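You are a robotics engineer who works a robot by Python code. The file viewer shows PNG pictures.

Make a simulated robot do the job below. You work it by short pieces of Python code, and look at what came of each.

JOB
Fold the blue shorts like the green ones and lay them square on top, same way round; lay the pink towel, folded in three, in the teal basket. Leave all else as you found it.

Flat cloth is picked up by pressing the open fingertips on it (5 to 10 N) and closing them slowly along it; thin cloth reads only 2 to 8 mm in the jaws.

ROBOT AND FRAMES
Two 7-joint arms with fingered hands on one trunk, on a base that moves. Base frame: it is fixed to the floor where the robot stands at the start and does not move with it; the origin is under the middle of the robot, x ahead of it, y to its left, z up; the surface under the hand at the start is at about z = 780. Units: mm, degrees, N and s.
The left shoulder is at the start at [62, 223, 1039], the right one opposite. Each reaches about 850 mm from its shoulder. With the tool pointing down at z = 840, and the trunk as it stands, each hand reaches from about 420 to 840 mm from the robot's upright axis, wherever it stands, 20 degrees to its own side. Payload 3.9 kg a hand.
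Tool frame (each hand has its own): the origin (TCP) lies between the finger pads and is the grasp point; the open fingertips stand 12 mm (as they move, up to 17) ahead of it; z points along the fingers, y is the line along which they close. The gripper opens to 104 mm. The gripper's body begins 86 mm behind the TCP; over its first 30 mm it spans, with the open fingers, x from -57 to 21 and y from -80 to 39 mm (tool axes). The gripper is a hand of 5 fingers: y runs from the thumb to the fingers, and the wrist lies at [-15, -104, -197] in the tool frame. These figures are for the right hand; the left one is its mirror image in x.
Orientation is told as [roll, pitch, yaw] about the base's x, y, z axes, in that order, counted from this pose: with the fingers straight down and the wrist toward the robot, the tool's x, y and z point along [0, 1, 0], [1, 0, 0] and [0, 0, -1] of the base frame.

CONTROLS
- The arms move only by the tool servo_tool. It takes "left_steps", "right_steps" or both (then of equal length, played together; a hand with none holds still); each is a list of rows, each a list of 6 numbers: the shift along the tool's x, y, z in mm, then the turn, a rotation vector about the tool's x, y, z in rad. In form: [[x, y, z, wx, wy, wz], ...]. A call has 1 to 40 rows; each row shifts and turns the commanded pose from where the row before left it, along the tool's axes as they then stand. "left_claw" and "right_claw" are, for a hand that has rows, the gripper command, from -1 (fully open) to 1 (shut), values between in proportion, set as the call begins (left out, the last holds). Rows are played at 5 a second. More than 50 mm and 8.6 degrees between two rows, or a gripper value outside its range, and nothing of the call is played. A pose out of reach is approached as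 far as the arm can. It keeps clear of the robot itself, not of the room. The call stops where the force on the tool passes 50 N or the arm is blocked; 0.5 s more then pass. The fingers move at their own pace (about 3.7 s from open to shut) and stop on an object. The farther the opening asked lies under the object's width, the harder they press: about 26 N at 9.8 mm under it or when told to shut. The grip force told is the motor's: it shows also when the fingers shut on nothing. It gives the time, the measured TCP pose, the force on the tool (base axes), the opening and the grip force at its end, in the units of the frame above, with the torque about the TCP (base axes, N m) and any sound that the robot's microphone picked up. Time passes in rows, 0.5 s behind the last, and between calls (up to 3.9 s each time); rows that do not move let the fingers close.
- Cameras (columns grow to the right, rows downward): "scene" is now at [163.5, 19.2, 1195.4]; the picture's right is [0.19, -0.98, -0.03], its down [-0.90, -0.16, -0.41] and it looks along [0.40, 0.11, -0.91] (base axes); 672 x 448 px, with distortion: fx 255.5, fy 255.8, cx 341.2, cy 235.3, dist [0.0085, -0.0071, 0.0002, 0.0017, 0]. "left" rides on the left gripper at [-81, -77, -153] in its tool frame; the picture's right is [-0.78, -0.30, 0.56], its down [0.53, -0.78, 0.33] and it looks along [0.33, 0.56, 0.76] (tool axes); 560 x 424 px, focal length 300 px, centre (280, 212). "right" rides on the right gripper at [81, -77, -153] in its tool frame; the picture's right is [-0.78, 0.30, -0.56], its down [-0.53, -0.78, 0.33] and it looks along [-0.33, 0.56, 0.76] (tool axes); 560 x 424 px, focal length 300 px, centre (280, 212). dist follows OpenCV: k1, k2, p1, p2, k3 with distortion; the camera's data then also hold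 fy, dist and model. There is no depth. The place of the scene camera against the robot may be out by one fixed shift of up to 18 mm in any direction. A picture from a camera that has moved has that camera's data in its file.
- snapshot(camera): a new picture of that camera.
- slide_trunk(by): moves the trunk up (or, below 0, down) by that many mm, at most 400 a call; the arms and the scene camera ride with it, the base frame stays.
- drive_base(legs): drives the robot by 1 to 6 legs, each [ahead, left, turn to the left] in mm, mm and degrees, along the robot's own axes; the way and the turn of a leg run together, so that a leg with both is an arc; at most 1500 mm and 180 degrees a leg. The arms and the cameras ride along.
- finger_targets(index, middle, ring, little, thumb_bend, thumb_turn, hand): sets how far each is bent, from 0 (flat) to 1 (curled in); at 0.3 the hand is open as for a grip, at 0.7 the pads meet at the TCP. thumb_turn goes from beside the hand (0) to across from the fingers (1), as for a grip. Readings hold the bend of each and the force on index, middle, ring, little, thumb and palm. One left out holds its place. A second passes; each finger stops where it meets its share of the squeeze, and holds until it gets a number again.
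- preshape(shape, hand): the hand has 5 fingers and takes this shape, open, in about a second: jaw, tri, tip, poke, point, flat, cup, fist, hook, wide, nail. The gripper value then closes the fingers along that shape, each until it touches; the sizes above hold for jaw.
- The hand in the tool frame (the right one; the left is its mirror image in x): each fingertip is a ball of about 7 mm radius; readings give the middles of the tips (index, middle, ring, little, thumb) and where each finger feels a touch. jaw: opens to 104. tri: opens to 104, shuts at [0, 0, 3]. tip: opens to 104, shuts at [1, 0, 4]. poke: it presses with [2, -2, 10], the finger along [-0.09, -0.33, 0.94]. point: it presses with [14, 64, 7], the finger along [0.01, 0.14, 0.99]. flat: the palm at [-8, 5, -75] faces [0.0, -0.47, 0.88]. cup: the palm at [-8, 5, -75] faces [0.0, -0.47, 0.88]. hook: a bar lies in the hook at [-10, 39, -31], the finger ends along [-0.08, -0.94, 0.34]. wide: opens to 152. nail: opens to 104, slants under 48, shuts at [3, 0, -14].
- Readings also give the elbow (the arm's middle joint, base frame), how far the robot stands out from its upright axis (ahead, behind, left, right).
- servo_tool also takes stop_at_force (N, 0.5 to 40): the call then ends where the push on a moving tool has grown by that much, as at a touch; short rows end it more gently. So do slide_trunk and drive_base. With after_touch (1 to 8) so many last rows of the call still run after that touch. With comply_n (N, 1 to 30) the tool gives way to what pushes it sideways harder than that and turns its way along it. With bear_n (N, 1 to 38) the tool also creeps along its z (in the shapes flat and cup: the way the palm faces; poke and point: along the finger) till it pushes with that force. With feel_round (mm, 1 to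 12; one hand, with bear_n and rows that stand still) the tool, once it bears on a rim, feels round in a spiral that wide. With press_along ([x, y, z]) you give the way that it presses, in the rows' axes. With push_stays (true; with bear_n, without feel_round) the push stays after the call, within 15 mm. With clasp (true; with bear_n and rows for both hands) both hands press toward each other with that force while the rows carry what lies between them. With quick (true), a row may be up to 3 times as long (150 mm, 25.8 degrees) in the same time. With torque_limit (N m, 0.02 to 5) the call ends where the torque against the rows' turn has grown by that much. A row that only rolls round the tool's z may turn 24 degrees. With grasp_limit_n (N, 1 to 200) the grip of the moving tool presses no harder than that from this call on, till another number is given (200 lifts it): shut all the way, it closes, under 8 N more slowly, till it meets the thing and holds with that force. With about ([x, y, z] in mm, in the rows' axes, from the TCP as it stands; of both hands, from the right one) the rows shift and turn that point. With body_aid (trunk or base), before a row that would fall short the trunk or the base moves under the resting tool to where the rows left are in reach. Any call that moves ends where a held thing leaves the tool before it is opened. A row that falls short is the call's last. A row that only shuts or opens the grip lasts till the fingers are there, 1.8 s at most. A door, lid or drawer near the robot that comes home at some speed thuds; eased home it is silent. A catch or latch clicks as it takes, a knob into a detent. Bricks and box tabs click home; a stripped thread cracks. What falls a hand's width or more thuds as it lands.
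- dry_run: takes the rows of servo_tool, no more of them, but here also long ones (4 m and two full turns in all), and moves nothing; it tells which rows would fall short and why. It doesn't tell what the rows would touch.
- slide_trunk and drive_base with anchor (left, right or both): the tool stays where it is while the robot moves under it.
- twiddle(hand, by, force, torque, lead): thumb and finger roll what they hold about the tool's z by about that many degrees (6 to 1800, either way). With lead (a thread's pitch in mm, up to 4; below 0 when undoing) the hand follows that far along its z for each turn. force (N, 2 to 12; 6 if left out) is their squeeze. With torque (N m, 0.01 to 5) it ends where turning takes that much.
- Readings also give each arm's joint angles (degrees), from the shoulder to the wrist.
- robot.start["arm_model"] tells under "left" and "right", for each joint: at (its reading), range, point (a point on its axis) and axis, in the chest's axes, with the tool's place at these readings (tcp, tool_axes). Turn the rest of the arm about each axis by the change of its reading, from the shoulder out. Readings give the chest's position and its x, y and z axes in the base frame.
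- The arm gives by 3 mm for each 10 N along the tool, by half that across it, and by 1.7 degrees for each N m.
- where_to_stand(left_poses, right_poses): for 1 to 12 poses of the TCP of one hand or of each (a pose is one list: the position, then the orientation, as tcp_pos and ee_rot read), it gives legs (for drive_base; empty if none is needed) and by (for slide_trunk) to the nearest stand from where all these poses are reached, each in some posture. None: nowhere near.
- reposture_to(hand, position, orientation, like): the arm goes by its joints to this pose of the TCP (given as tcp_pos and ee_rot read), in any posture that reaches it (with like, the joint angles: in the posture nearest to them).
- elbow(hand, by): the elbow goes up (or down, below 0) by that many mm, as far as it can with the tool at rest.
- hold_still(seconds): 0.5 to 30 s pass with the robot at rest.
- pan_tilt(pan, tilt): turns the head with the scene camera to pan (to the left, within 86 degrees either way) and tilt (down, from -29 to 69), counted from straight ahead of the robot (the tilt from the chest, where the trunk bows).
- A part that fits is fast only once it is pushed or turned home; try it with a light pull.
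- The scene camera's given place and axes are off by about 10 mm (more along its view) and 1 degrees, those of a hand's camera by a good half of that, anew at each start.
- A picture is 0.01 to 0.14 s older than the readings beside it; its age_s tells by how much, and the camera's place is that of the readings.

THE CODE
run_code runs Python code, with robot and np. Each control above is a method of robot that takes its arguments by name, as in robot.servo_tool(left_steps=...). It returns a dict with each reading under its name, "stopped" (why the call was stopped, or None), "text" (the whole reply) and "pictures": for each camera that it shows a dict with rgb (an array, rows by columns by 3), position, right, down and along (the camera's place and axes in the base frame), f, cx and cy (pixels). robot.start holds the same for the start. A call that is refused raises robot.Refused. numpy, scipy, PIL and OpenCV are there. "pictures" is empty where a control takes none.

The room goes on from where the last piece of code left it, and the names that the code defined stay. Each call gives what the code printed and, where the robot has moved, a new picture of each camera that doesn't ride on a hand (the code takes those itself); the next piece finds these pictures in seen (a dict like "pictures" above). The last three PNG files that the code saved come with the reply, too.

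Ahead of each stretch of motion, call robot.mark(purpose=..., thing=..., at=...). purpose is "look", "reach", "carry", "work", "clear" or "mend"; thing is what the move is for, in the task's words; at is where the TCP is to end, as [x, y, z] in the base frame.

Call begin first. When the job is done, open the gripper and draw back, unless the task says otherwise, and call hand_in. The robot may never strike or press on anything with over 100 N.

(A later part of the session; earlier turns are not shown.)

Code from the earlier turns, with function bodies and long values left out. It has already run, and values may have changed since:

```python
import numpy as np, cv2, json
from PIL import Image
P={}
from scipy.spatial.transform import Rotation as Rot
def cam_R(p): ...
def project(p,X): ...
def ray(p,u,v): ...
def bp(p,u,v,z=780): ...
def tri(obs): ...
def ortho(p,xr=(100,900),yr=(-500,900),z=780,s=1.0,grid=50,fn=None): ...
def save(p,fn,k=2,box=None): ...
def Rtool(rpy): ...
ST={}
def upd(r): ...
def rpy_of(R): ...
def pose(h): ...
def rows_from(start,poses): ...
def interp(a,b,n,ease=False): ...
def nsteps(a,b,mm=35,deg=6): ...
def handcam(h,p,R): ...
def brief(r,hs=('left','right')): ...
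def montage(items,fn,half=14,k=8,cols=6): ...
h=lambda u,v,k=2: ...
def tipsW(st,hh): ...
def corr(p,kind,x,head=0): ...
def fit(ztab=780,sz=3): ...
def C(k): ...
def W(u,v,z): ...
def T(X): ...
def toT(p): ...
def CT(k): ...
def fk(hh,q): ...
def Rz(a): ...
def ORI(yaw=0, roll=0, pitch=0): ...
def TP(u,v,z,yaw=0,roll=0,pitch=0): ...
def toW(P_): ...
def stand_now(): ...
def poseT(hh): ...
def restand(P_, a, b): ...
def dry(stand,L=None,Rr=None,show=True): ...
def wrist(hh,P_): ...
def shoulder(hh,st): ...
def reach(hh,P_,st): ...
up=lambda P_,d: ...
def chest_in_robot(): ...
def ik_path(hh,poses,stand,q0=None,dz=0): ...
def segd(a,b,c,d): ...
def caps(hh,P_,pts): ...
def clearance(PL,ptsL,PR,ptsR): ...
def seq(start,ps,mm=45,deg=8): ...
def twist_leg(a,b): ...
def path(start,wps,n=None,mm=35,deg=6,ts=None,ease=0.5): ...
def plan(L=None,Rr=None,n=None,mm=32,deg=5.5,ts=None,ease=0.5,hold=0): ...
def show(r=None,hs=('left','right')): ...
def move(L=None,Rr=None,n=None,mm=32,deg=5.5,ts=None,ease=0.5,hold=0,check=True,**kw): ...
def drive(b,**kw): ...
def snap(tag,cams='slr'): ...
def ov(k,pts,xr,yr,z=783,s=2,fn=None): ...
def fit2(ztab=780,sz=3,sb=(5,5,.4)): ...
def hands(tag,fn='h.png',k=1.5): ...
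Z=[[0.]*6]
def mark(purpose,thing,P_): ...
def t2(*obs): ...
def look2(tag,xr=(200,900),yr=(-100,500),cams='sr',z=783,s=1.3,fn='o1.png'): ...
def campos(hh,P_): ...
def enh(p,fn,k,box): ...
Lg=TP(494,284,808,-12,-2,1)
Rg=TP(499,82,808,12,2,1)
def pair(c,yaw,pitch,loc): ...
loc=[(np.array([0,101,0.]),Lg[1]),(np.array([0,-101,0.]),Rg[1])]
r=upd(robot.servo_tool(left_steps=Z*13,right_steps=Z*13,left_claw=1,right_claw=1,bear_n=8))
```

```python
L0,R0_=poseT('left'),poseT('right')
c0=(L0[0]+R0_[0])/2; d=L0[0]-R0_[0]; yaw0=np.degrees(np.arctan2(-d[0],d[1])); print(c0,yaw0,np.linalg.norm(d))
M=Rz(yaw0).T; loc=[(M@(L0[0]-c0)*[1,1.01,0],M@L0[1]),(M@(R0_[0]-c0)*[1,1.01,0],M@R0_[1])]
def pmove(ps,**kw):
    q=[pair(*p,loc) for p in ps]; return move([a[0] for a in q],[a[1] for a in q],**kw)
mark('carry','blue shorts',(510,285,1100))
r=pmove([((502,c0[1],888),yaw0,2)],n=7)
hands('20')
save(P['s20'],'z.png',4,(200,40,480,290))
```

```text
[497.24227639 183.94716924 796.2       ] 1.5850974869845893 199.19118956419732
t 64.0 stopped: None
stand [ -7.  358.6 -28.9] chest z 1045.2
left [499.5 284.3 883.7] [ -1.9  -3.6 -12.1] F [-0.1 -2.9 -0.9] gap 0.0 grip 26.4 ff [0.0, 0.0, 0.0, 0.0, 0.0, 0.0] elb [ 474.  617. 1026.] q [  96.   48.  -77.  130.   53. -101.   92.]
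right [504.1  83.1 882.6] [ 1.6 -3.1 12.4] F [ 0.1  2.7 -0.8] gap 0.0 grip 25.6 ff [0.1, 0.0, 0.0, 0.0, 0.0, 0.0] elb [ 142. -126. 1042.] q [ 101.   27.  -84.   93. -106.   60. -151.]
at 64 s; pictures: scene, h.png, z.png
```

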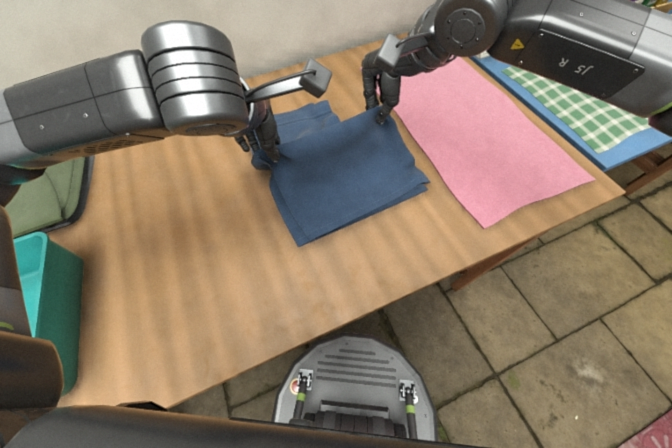

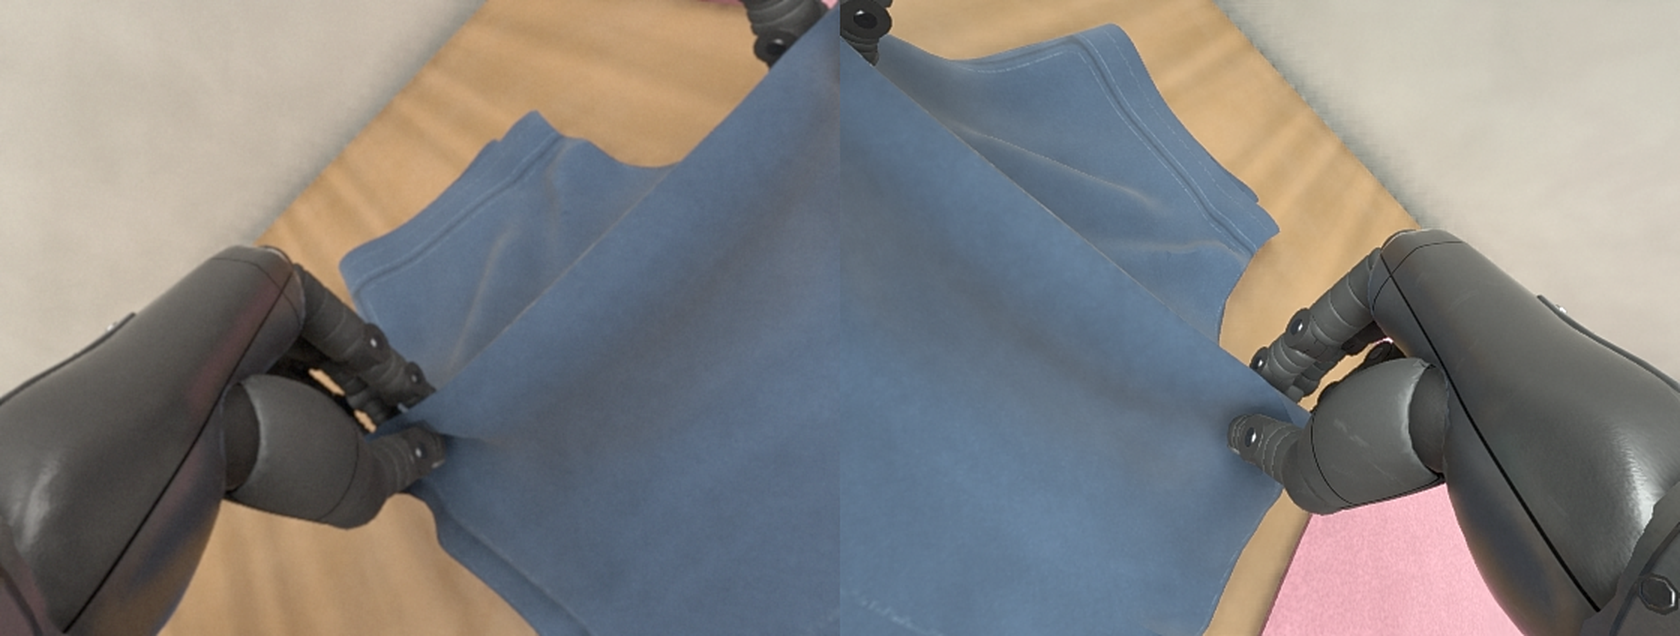

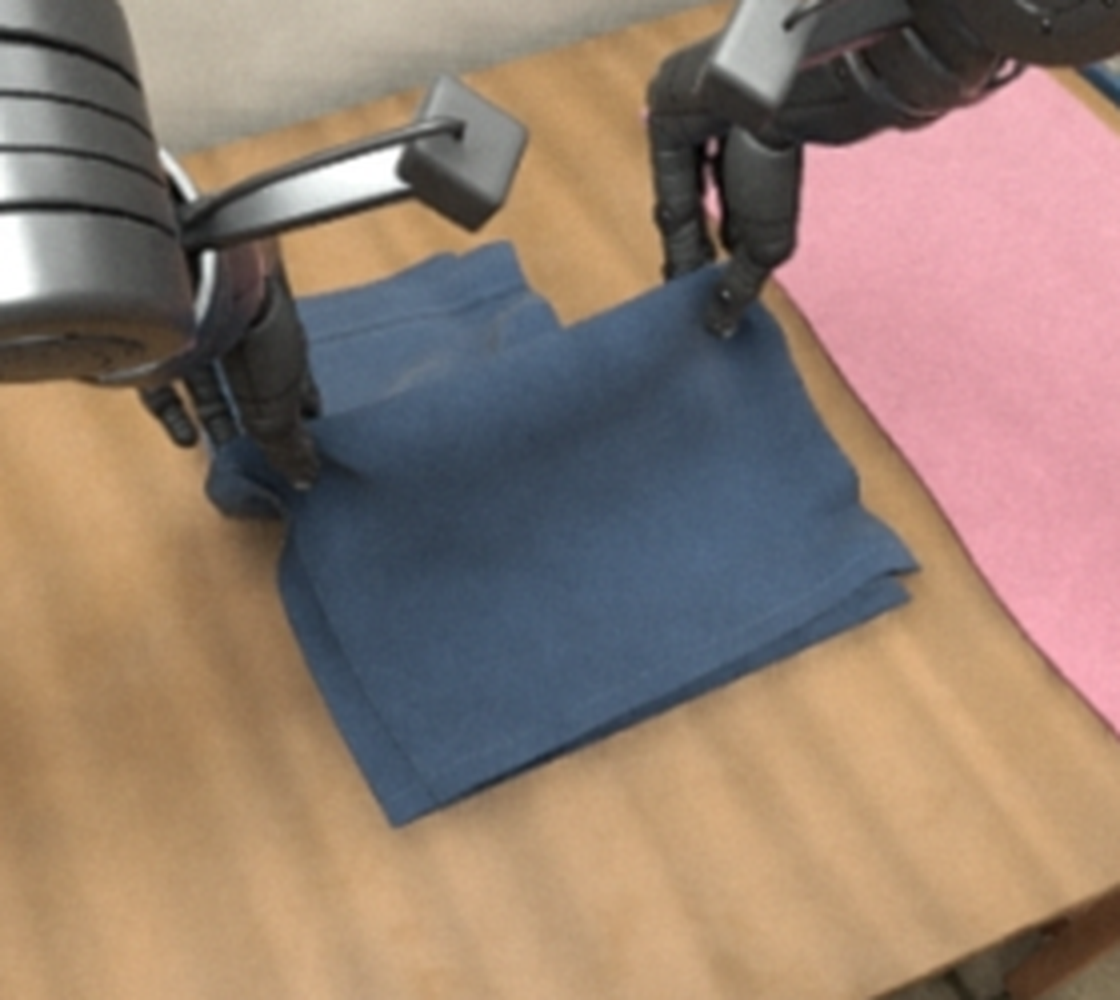

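```python
loc=[(p*[1,198/201.2,0],R) for p,R in loc]
SD=(10,712,3); now=stand_now()
cD=np.array([725,841,1125.]); cN=restand((cD,np.eye(3)),SD,now)[0]; yN=now[2]-SD[2]; print(cN,yN)
ps=[((515,c0[1]-5,1010),-3,14),((575,150,1100),-16,28),(tuple(cN),yN,36)]
q=[pair(*p,loc) for p in [((725,841,1125),0,36),((850,841,1080),0,48),((720,841,940),0,35),((595,841,830),0,18)]]
dry(SD,[a[0] for a in q],[a[1] for a in q]); print([[round(reach(hh,p[i],SD)) for p in q] for i,hh in enumerate(('left','right'))])
mark('carry','blue shorts',(725,940,1125))
r=pmove(ps,n=20)
snap('21','s')
if r and not r['stopped']:
    drive(SD)
hands('22'); save(P['s21'],'z.png',2)
```

```text
[ 668.18749474   90.27565424 1125.        ] -31.9
(10, 712, 3) every row is in reach
[[506, 588, 468, 386], [521, 597, 486, 413]]
t 68.4 stopped: None
stand [ -7.  358.6 -28.9] chest z 1046.0
left [ 722.3  173.7 1123.4] [  7.2 -36.2 -49.1] F [-1.1 -1.8 -1.4] gap 0.0 grip 26.1 ff [0.0, 0.1, 0.0, 0.1, 0.0, 0.1] elb [ 480.  570. 1084.] q [109.  40. -68.  82.  56. -52.  28.]
right [ 615.3    5.2 1125.7] [ -5.7 -37.5 -18.7] F [ 1.4  2.2 -0.3] gap 0.0 grip 26.5 ff [0.0, 0.1, 0.1, 0.0, 0.1, 0.0] elb [ 175.  -78. 1133.] q [ 117.   17.  -81.   78. -142.   66. -120.]
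t 71.4 stopped: None
stand [ 12.7 709.1   2.9] chest z 1046.0
left [ 727.5  939.  1123.3] [  7.2 -36.3 -17.1] F [-0.7 -2.3 -1.2] gap 0.0 grip 25.8 ff [0.0, 0.0, 0.1, 0.0, 0.0, 0.0] elb [ 312. 1147. 1083.] q [108.  40. -68.  82.  56. -52.  28.]
right [ 726.2  739.  1125.9] [ -5.6 -37.4  12.8] F [-0.4  2.6 -0.6] gap 0.0 grip 26.0 ff [0.1, 0.1, 0.0, 0.0, 0.1, 0.1] elb [ 398.  435. 1133.] q [ 117.   16.  -81.   78. -142.   67. -120.]
at 71 s; pictures: scene, h.png, z.png
```

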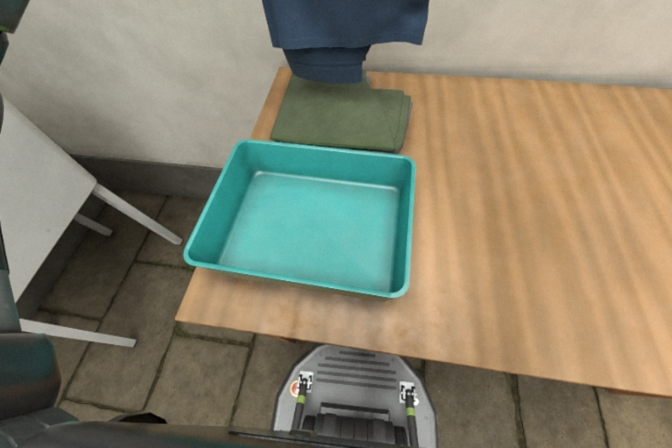

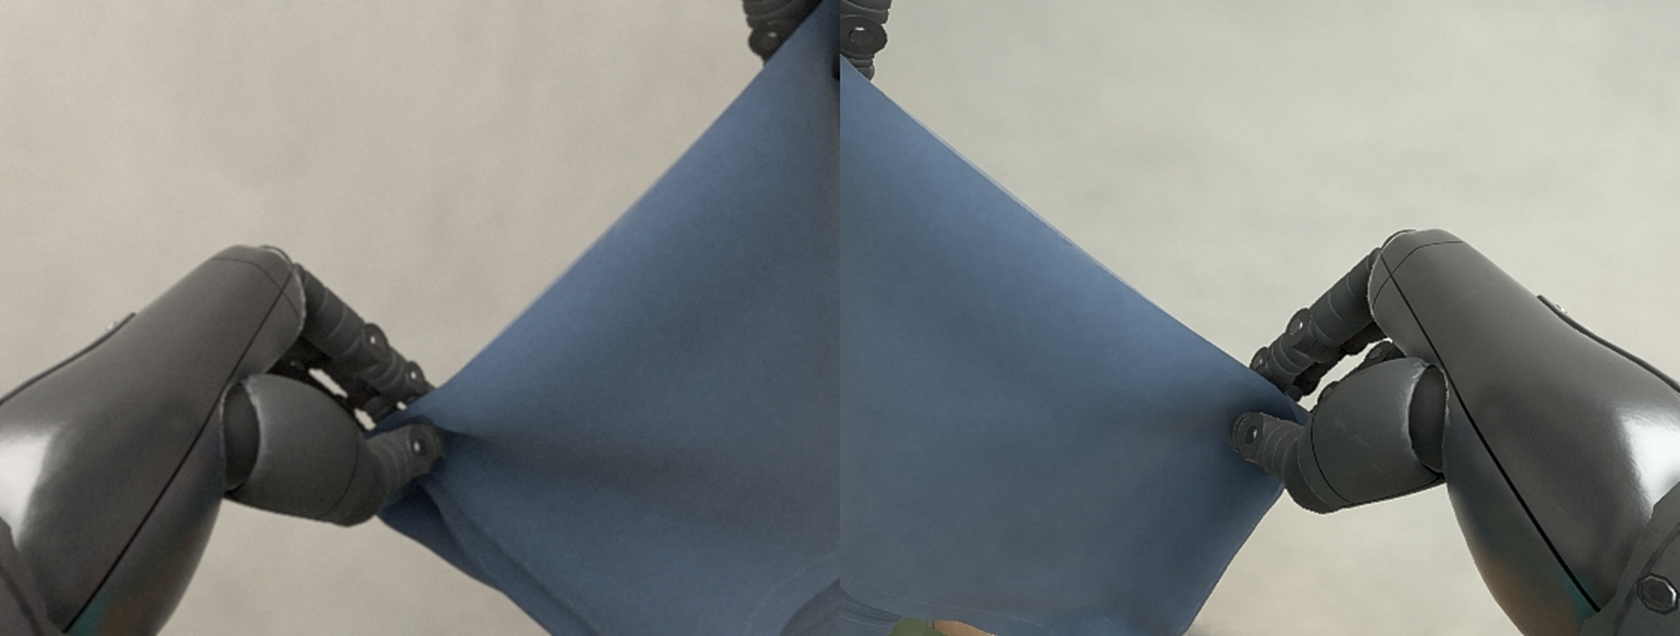

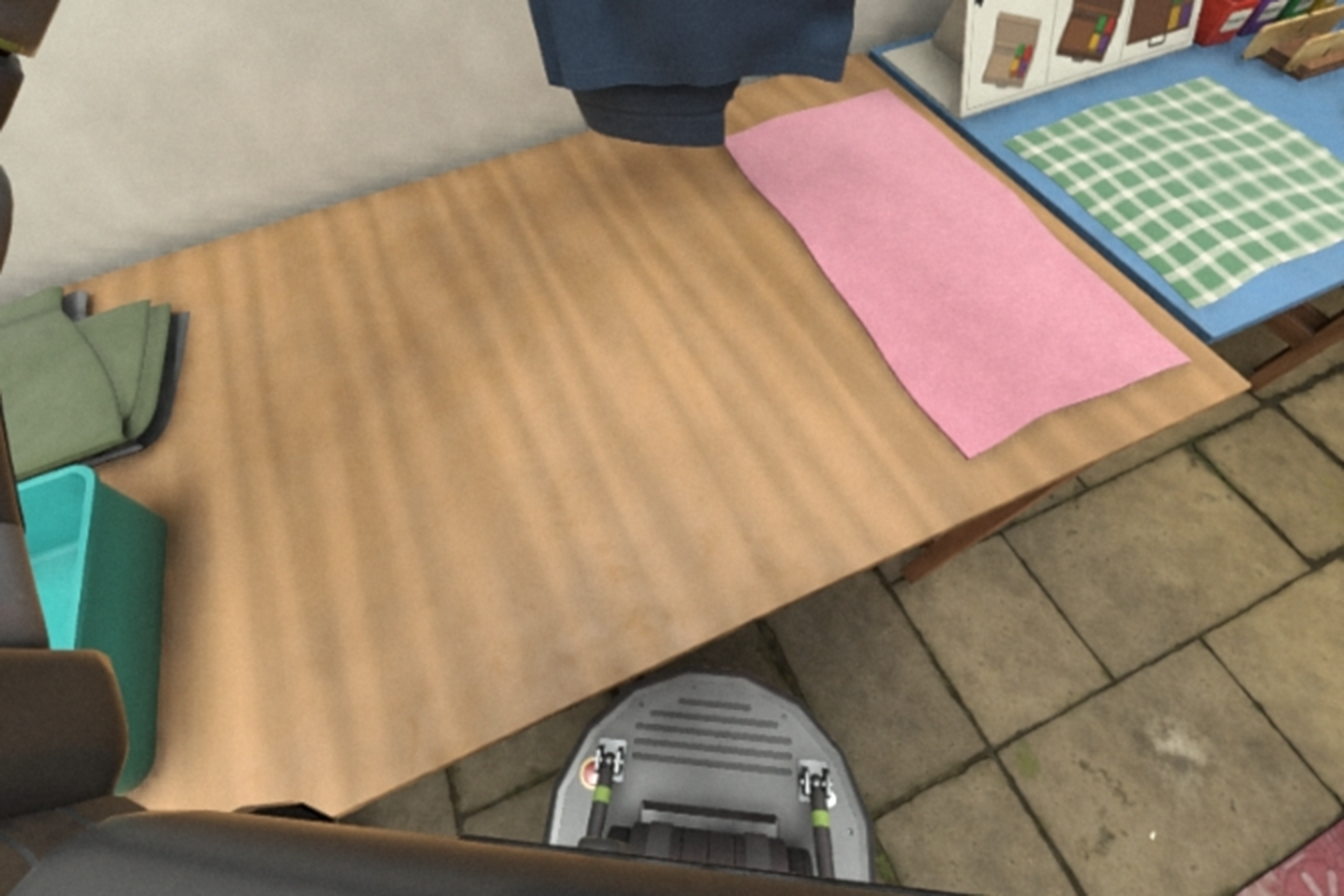

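```python
def front(k,u,vr=(600,1080),zr=(760,1160),s=2.2,fn=None):
    c=CT(k); vs=np.arange(vr[1],vr[0],-1/s); zs=np.arange(zr[1],zr[0],-1/s); V,Zz=np.meshgrid(vs,zs)
    uv=project(c,np.stack([np.full_like(V,u),V,Zz],-1)).astype(np.float32)
    im=cv2.remap(np.ascontiguousarray(c['rgb']),uv[...,0],uv[...,1],cv2.INTER_CUBIC); im=((im/255.)**0.7*255).astype(np.uint8); o=im.copy()
    for v in range(int(np.ceil(vr[0]/50)*50),vr[1],50): x=int((vr[1]-v)*s); cv2.line(o,(x,0),(x,2000),(255,255,255),1)
    for z in range(int(np.ceil(zr[0]/50)*50),zr[1],50): y=int((zr[1]-z)*s); cv2.line(o,(0,y),(2000,y),(255,255,255),1)
    im=cv2.addWeighted(o,.25,im,.75,0)
    for v in range(int(np.ceil(vr[0]/50)*50),vr[1],50): cv2.putText(im,str(v),(int((vr[1]-v)*s)-12,12),0,.4,(255,255,0))
    for z in range(int(np.ceil(zr[0]/50)*50),zr[1],50): cv2.putText(im,str(z),(2,int((zr[1]-z)*s)+4),0,.4,(255,255,0))
    if fn: Image.fromarray(im).save(fn)
    return im
front('s22',740,zr=(740,1020),s=2.5,fn='f.png')
a=ortho(CT('s22'),(500,950),(600,1080),802,1.6); b=ortho(CT('s22'),(200,650),(600,1080),864,1.6)
Image.fromarray(np.hstack([a,b])).save('o1.png')
ortho(CT('s21'),(150,950),(-500,200),784,1.4,fn='o2.png'); print(CT('s22')['position'])
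```

```text
[ 176.97319072  741.62186339 1212.36275484]
at 71 s; pictures: f.png, o1.png, o2.png
```

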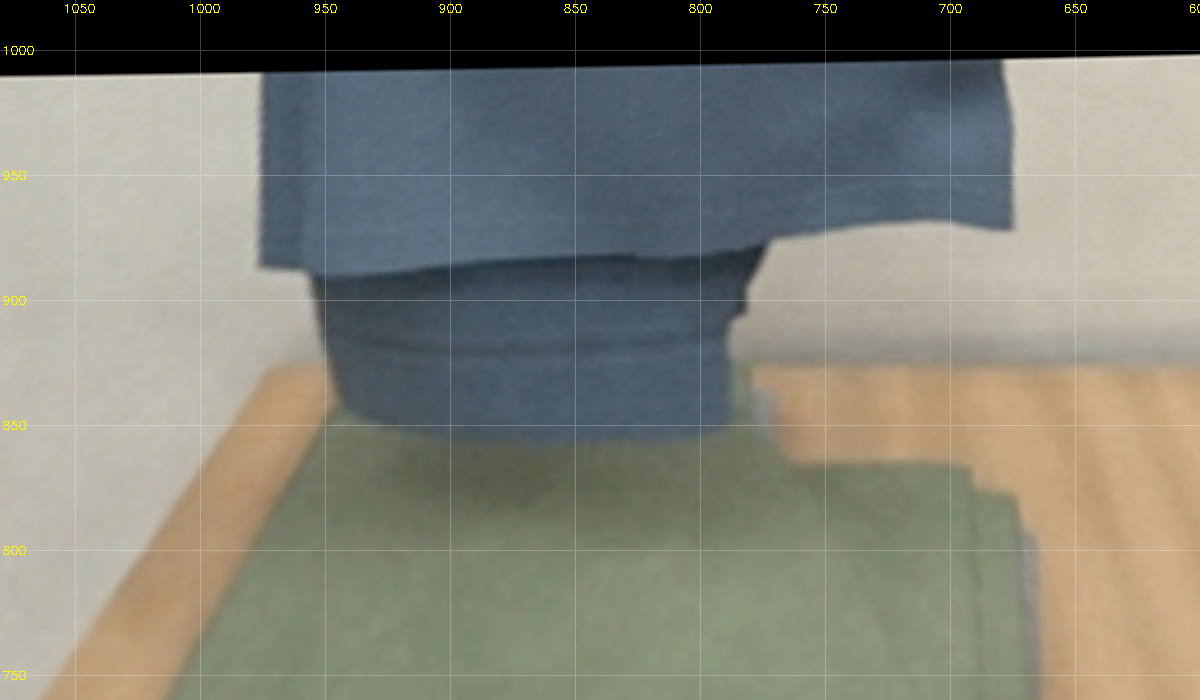

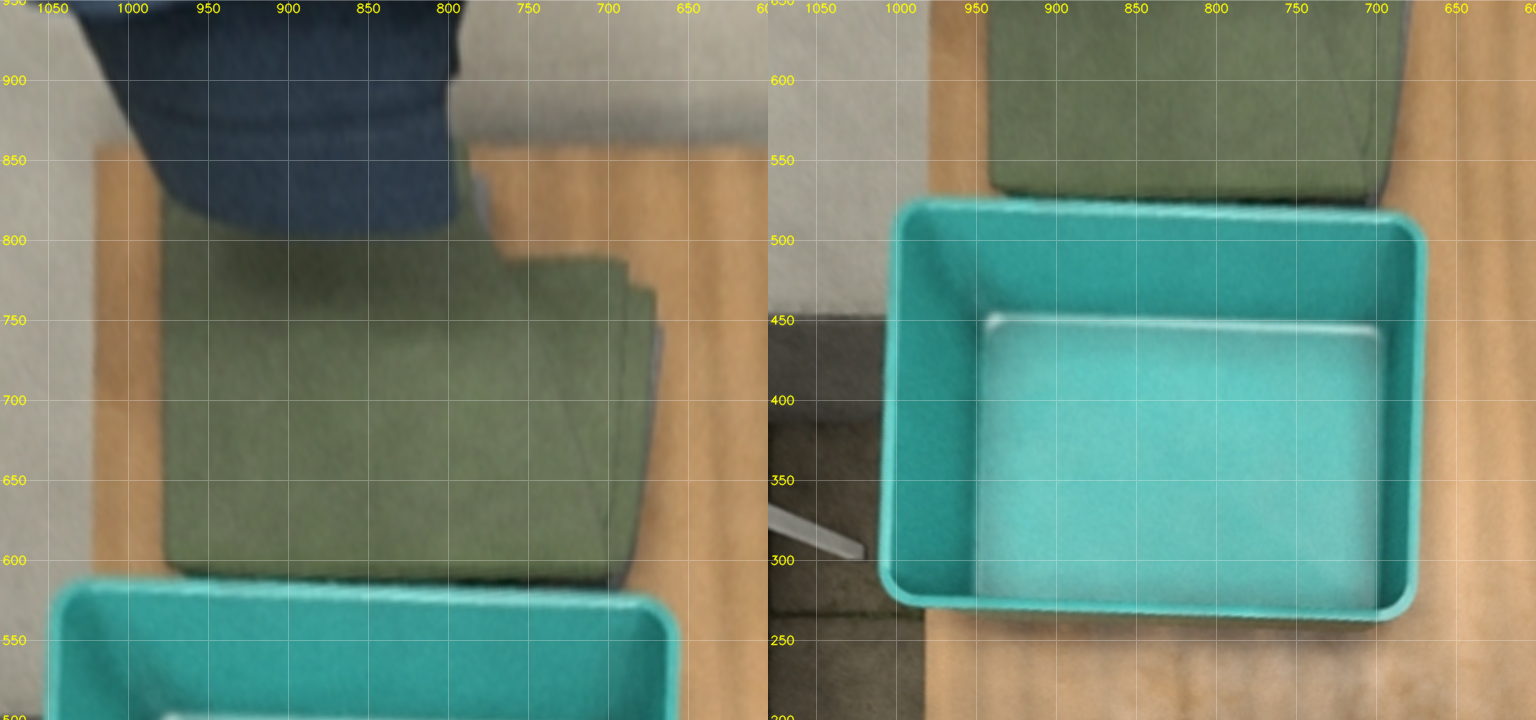

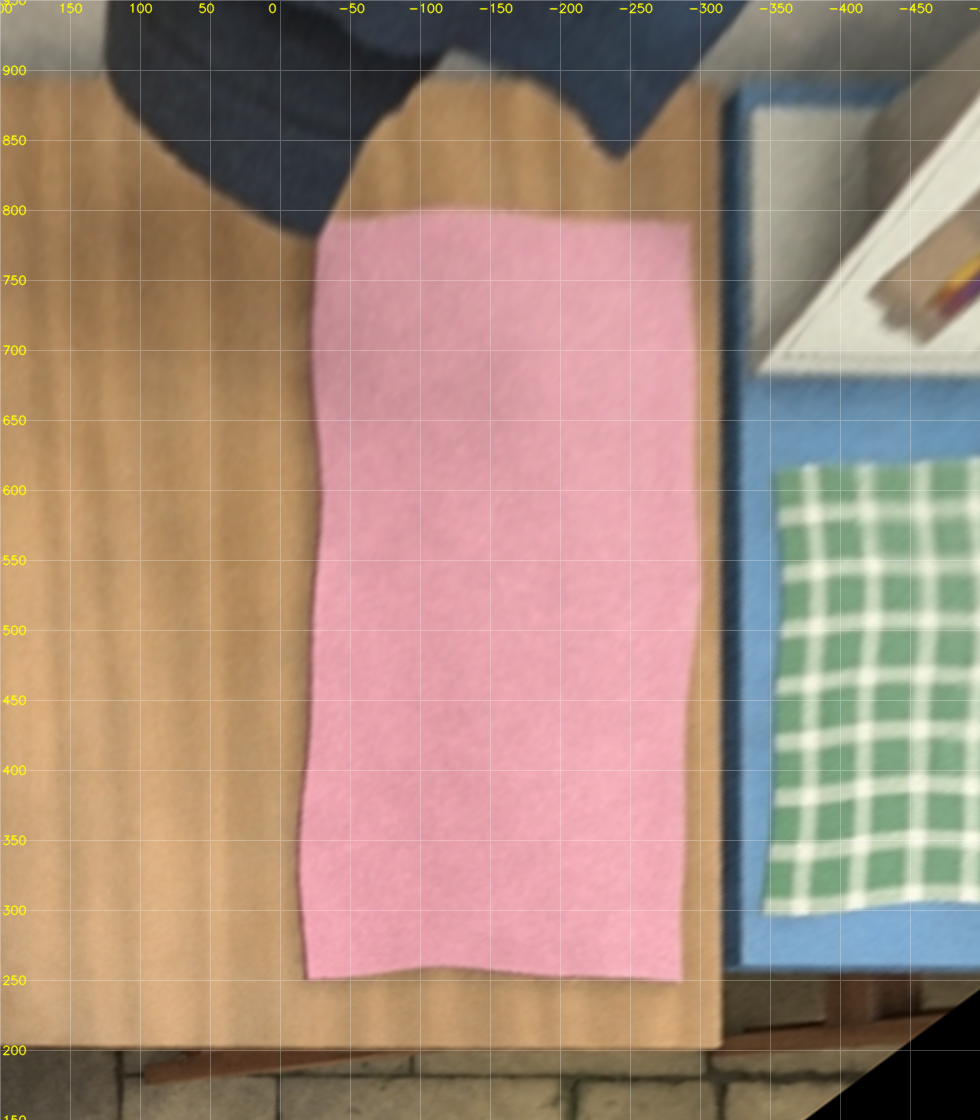

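```python
print('wall',bp(CT('s22'),150,192,0).round(),bp(CT('s22'),200,197,0).round())
mark('carry','blue shorts onto the green ones',(611,942,827))
r=pmove([((810,842,1112),0,43),((872,843,1086),0,49)],n=10,ease=0.9)
snap('23'); front('s23',875,zr=(740,1000),s=2.5,fn='f.png'); save(P['s23'],'z.png',6,(240,0,440,160))
```

```text
wall [ 911. 2039.    0.] [ 912. 1721.    0.]
t 74.7 stopped: None
stand [ 12.6 709.1   2.9] chest z 1046.8
left [ 871.1  940.  1087. ] [ 13.  -48.9 -21. ] F [-0.6 -1.2 -1.3] gap 0.0 grip 25.9 ff [0.1, 0.1, 0.1, 0.1, 0.1, 0.0] elb [ 370. 1055. 1059.] q [102.  21. -68.  43.  56. -21.   9.]
right [ 871.7  742.6 1086.8] [-10.5 -49.6  16.5] F [-0.5  1.6 -0.1] gap 0.0 grip 25.8 ff [0.0, 0.0, 0.0, 0.0, 0.1, 0.0] elb [ 408.  523. 1100.] q [ 111.    1.  -93.   38. -156.   33. -113.]
at 75 s; pictures: scene, f.png, z.png
```

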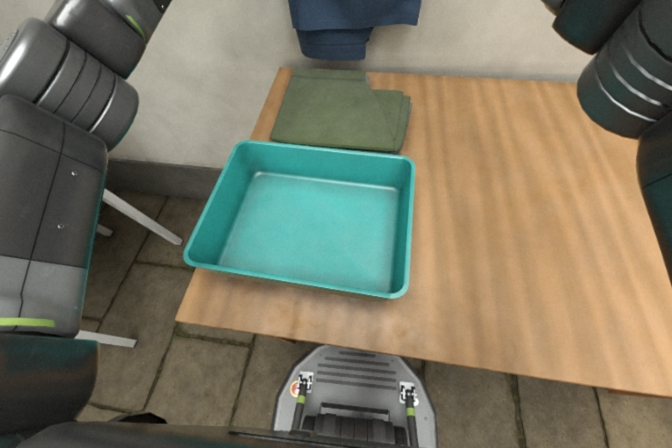

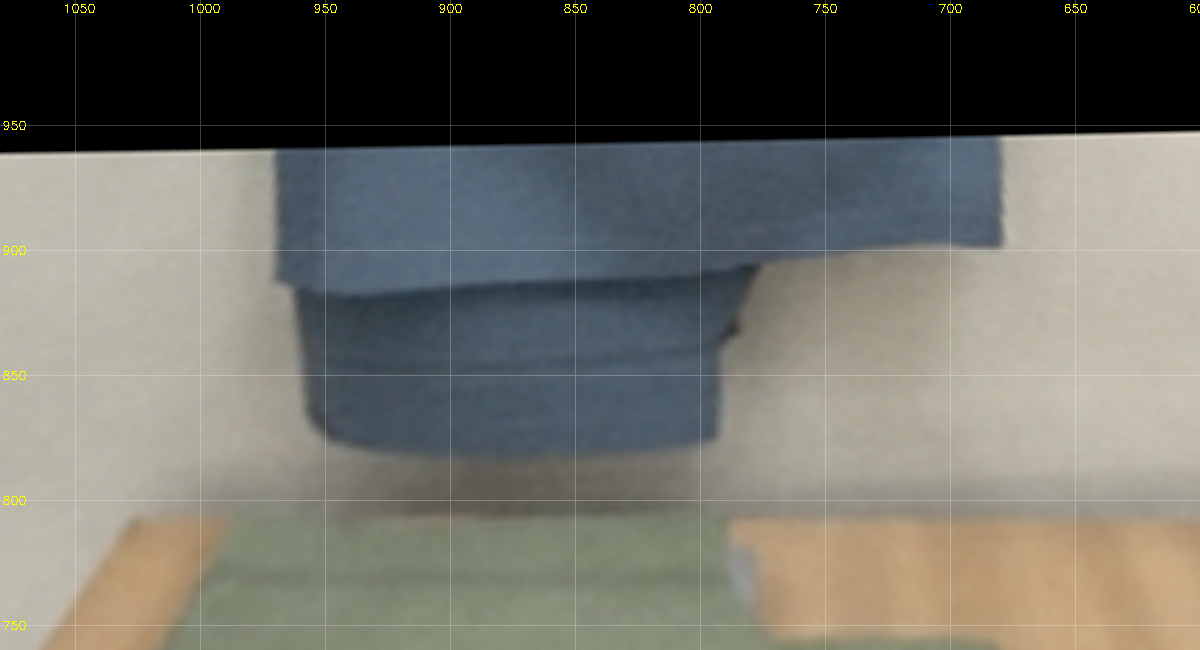

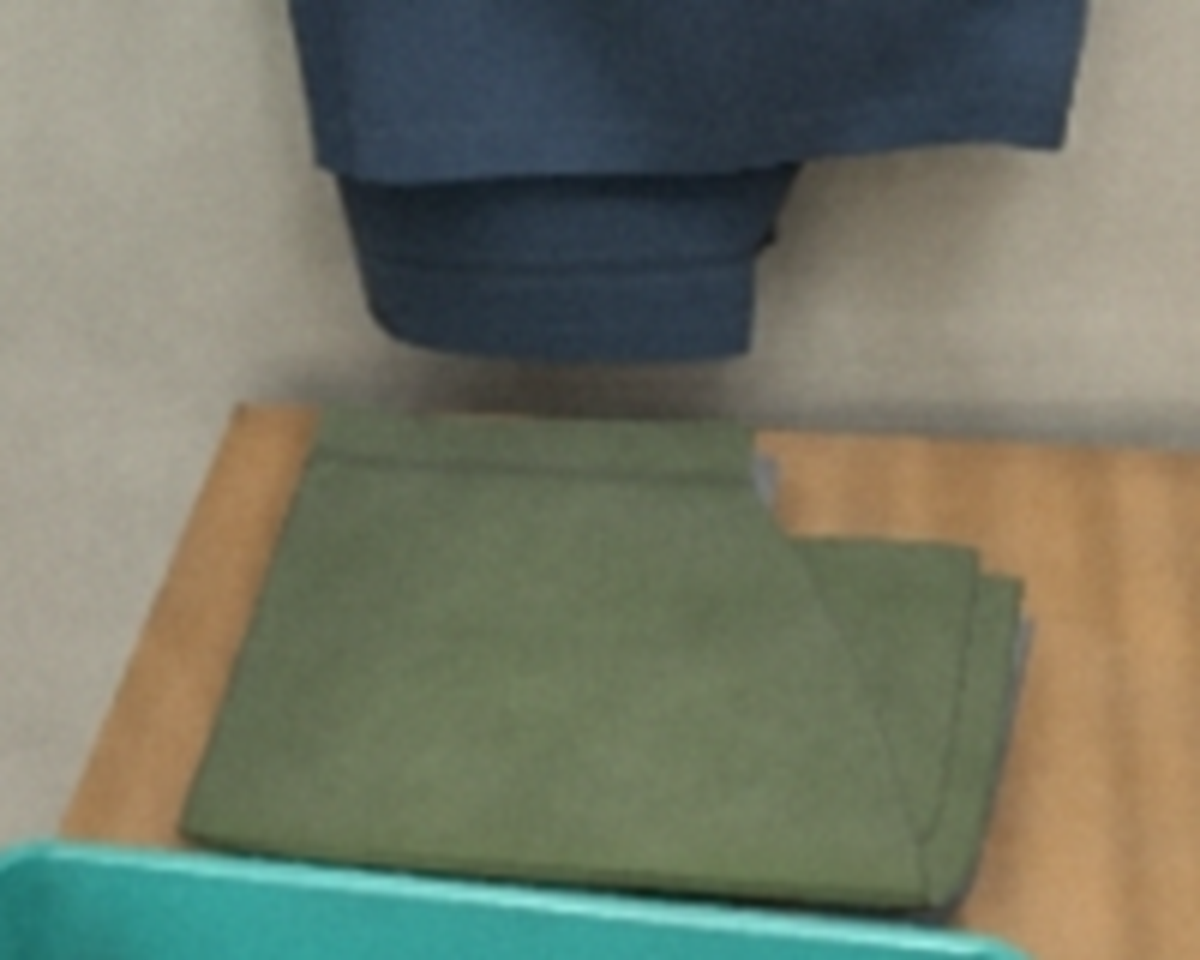

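```python
r=pmove([((864,843,1066),0,48),((838,843,1042),0,46),((770,843,982),0,40)],n=11,ease=0.3)
snap('24'); save(P['s24'],'z.png',6,(240,0,440,160)); ortho(CT('s24'),(500,950),(600,1080),806,2,fn='o1.png');
```

```text
t 78.3 stopped: None
stand [ 12.6 709.1   2.9] chest z 1045.8
left [770.1 943.2 981.8] [  8.7 -40.1 -17.9] F [-0.1 -1.3 -0.9] gap 0.0 grip 26.0 ff [0.0, 0.0, 0.0, 0.0, 0.0, 0.0] elb [ 315. 1144.  989.] q [ 88.  39. -64.  81.  35. -37.  34.]
right [769.7 744.6 981.9] [ -7.4 -41.1  14.3] F [-0.4  1.8  0.5] gap 0.0 grip 26.1 ff [0.0, 0.0, 0.0, 0.1, 0.0, 0.0] elb [ 410.  439. 1071.] q [ 106.   16.  -95.   77. -161.   56. -101.]
at 78 s; pictures: scene, z.png, o1.png
```

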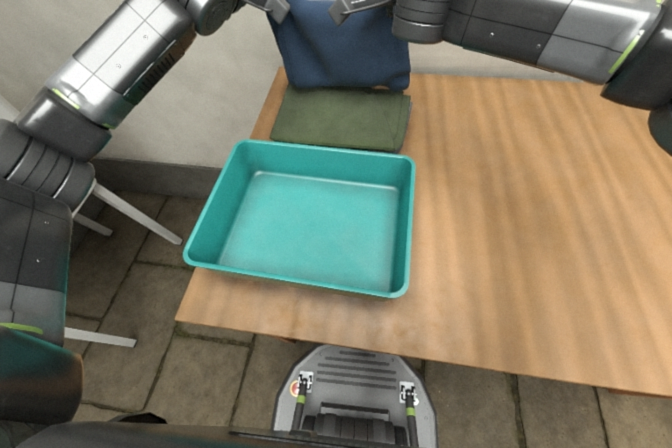

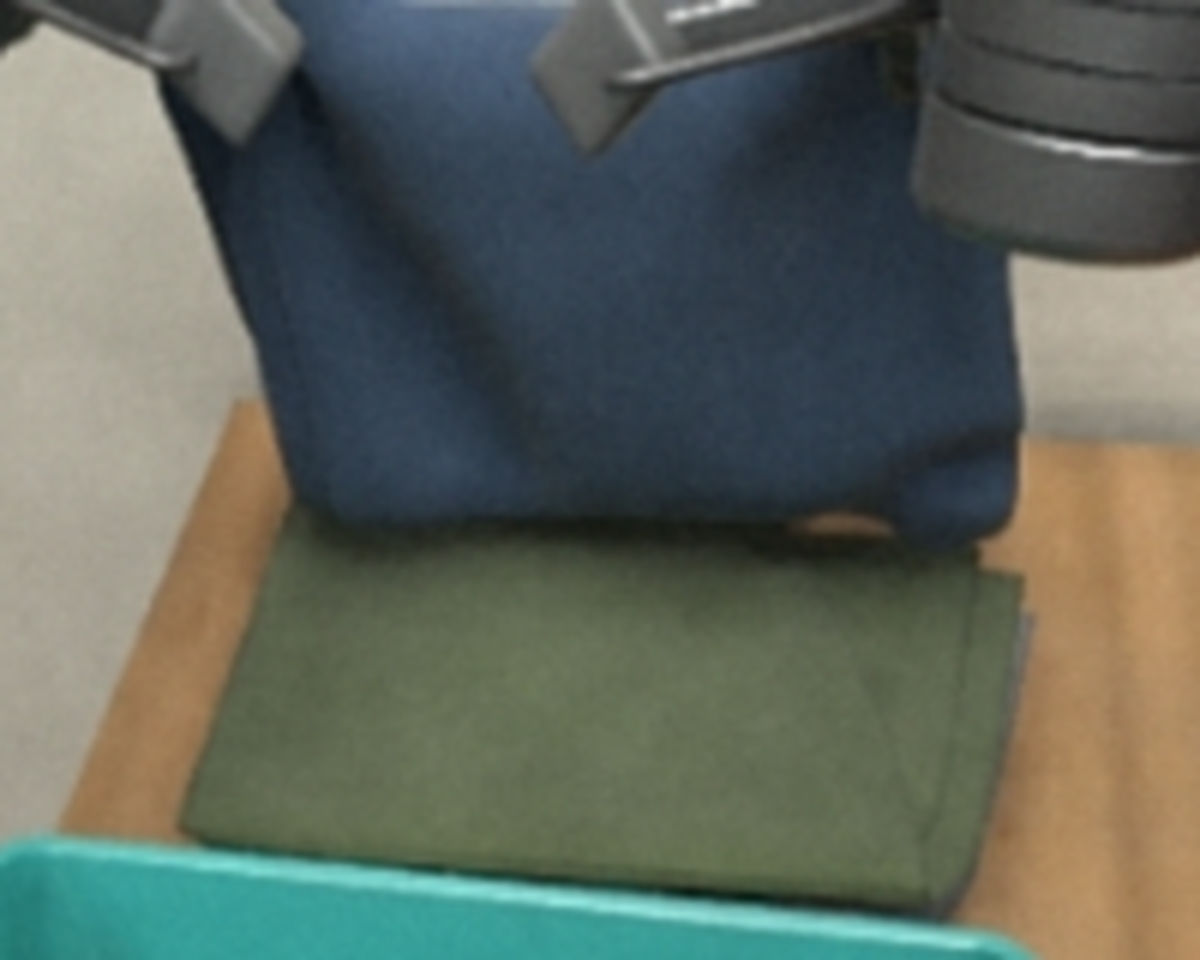

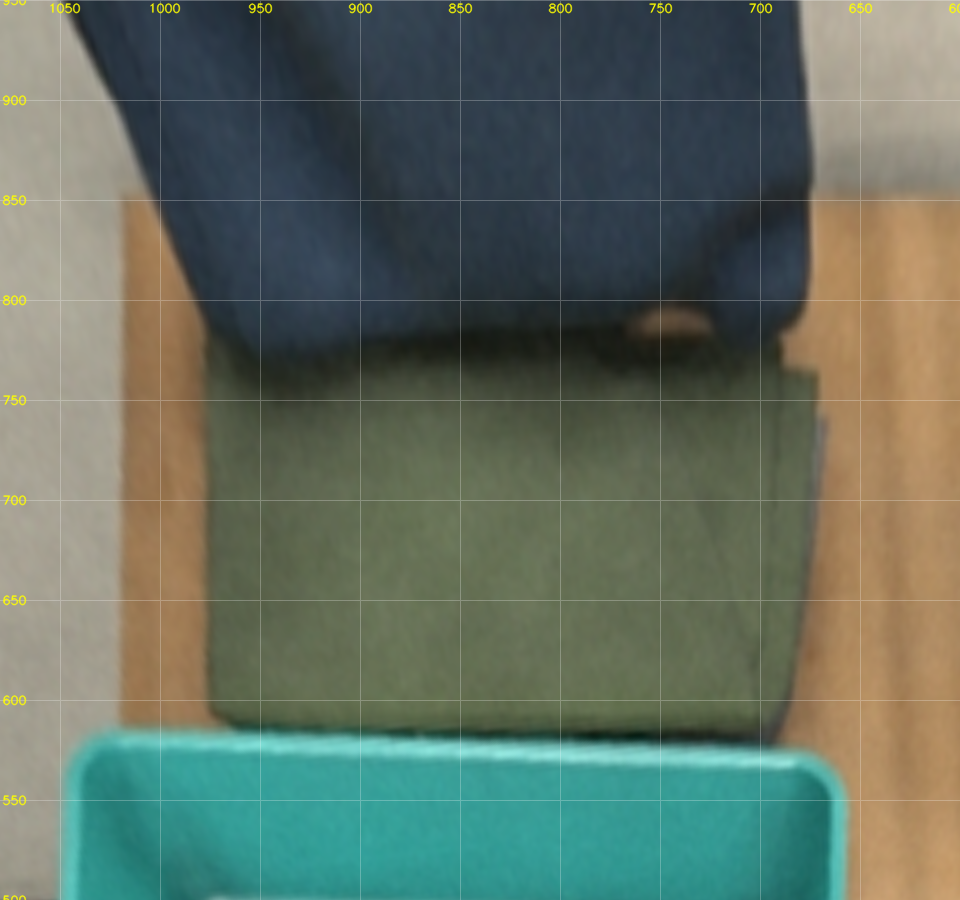

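```python
r=pmove([((715,843,943),0,34),((655,843,885),0,26)],n=9,ease=0.3)
hands('25'); save(P['s25'],'z.png',6,(240,0,440,160))
```

```text
t 81.2 stopped: None
stand [ 12.7 709.1   2.9] chest z 1045.5
left [654.8 941.9 884.8] [  3.8 -26.6 -15.5] F [ 0.5 -0.6 -0.7] gap 0.0 grip 26.1 ff [0.0, 0.1, 0.0, 0.0, 0.0, 0.0] elb [ 257. 1193.  966.] q [ 79.  51. -65. 105.  37. -50.  43.]
right [655.6 744.2 884.9] [ -3.3 -27.1  11.9] F [0.9 0.8 0.4] gap 0.0 grip 25.6 ff [0.1, 0.1, 0.0, 0.0, 0.2, 0.0] elb [ 406.  408. 1045.] q [ 102.   22.  -96.   99. -154.   71.  -96.]
at 81 s; pictures: scene, h.png, z.png
```

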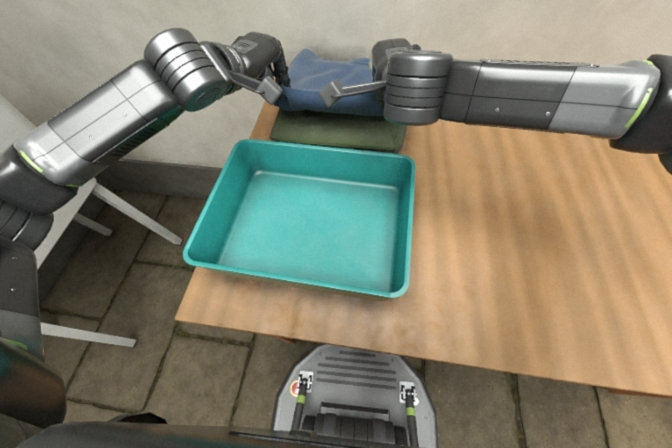

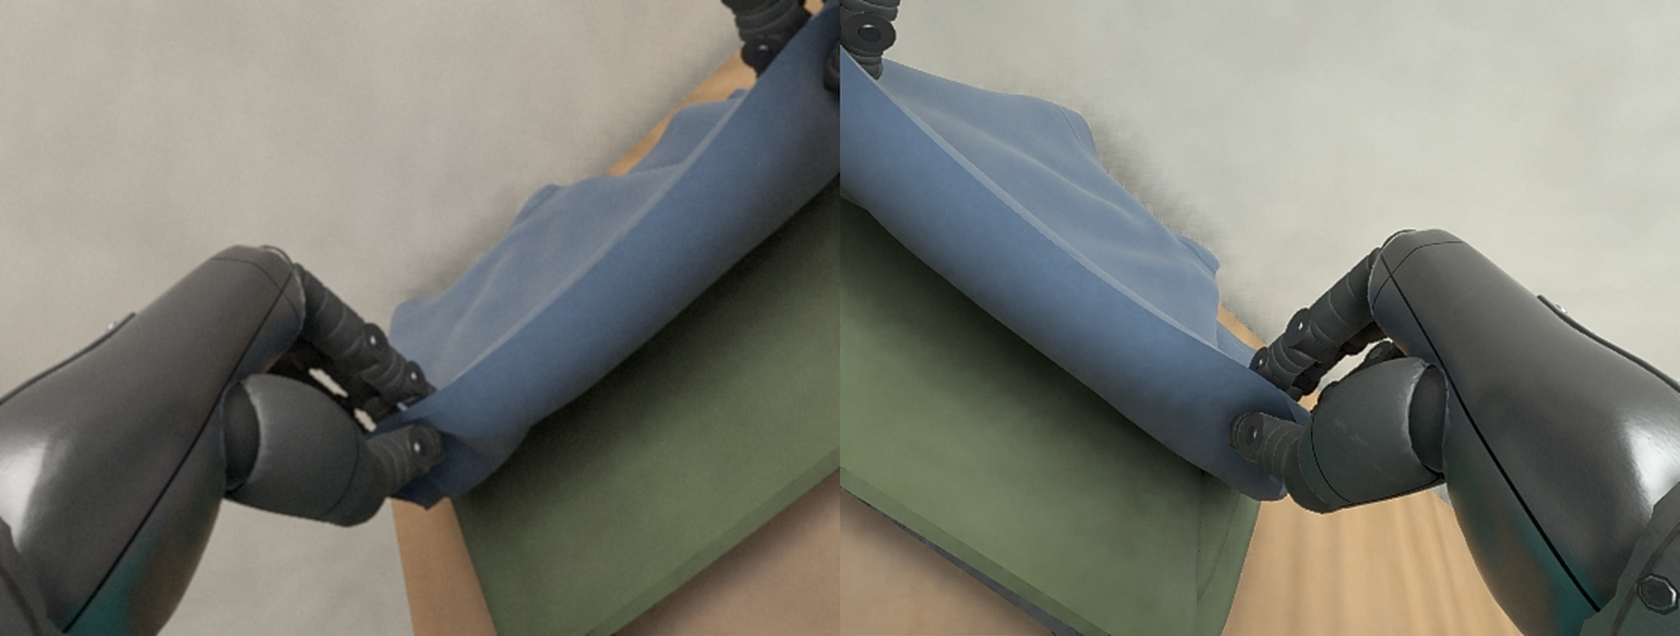

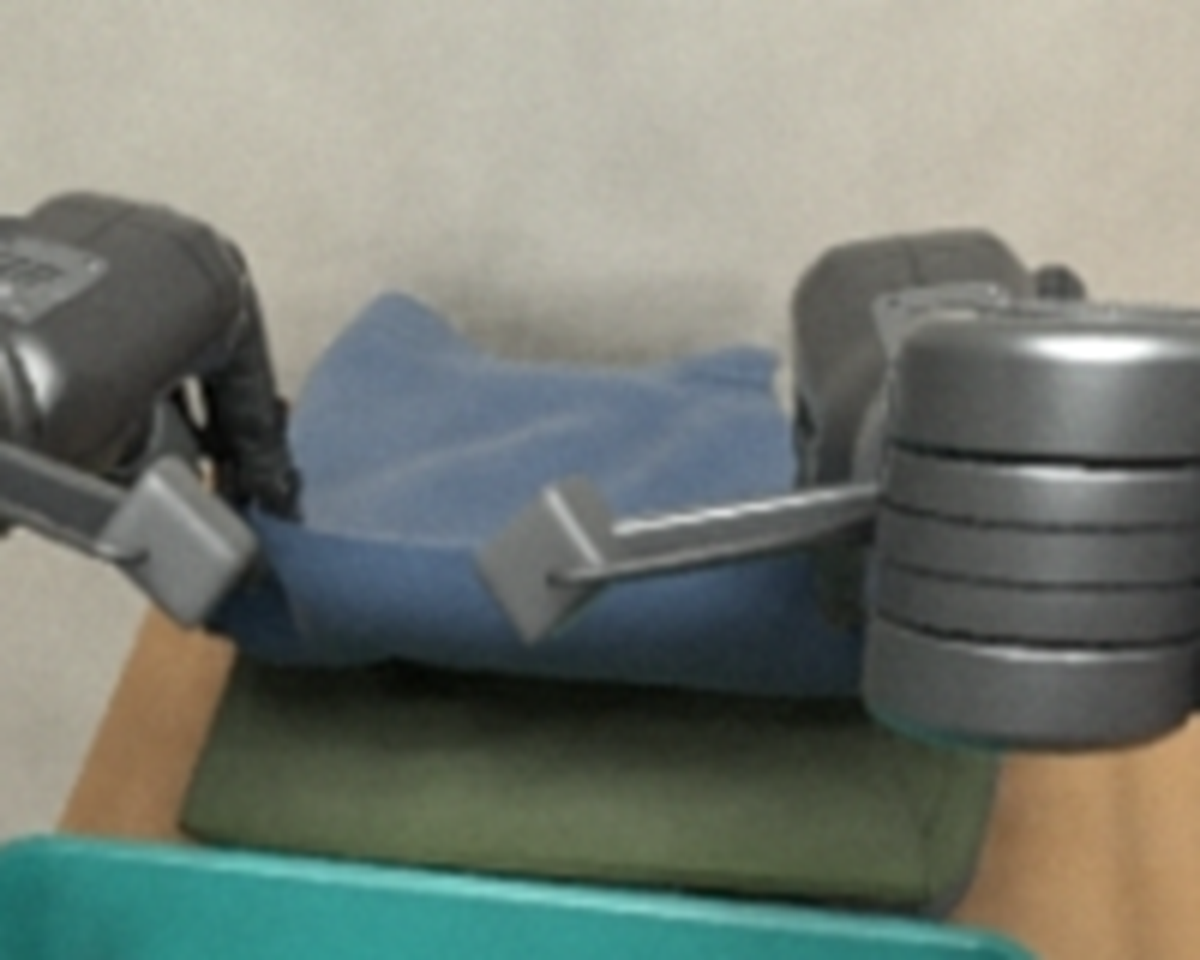

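```python
print('left top',t2(('s25',305.3,48.3),('r25',157,73),('l25',266,203)))
print('right corner',t2(('s25',368.7,58.8),('l25',368.5,123),('r25',251.5,175)))
enh(P['r25'],'z.png',5,(60,30,300,250)); enh(P['l25'],'z2.png',5,(240,40,520,260))
```

```text
left top (array([879.5, 947.9, 836.4]), [[-0.3, 0.4], [-0.1, 1.3], [-0.9, -1.1]])
right corner (array([865.3, 782.4, 825.2]), [[-0.4, 0.6], [-2.4, -1.5], [-0.1, 2.2]])
at 81 s; pictures: z.png, z2.png
```

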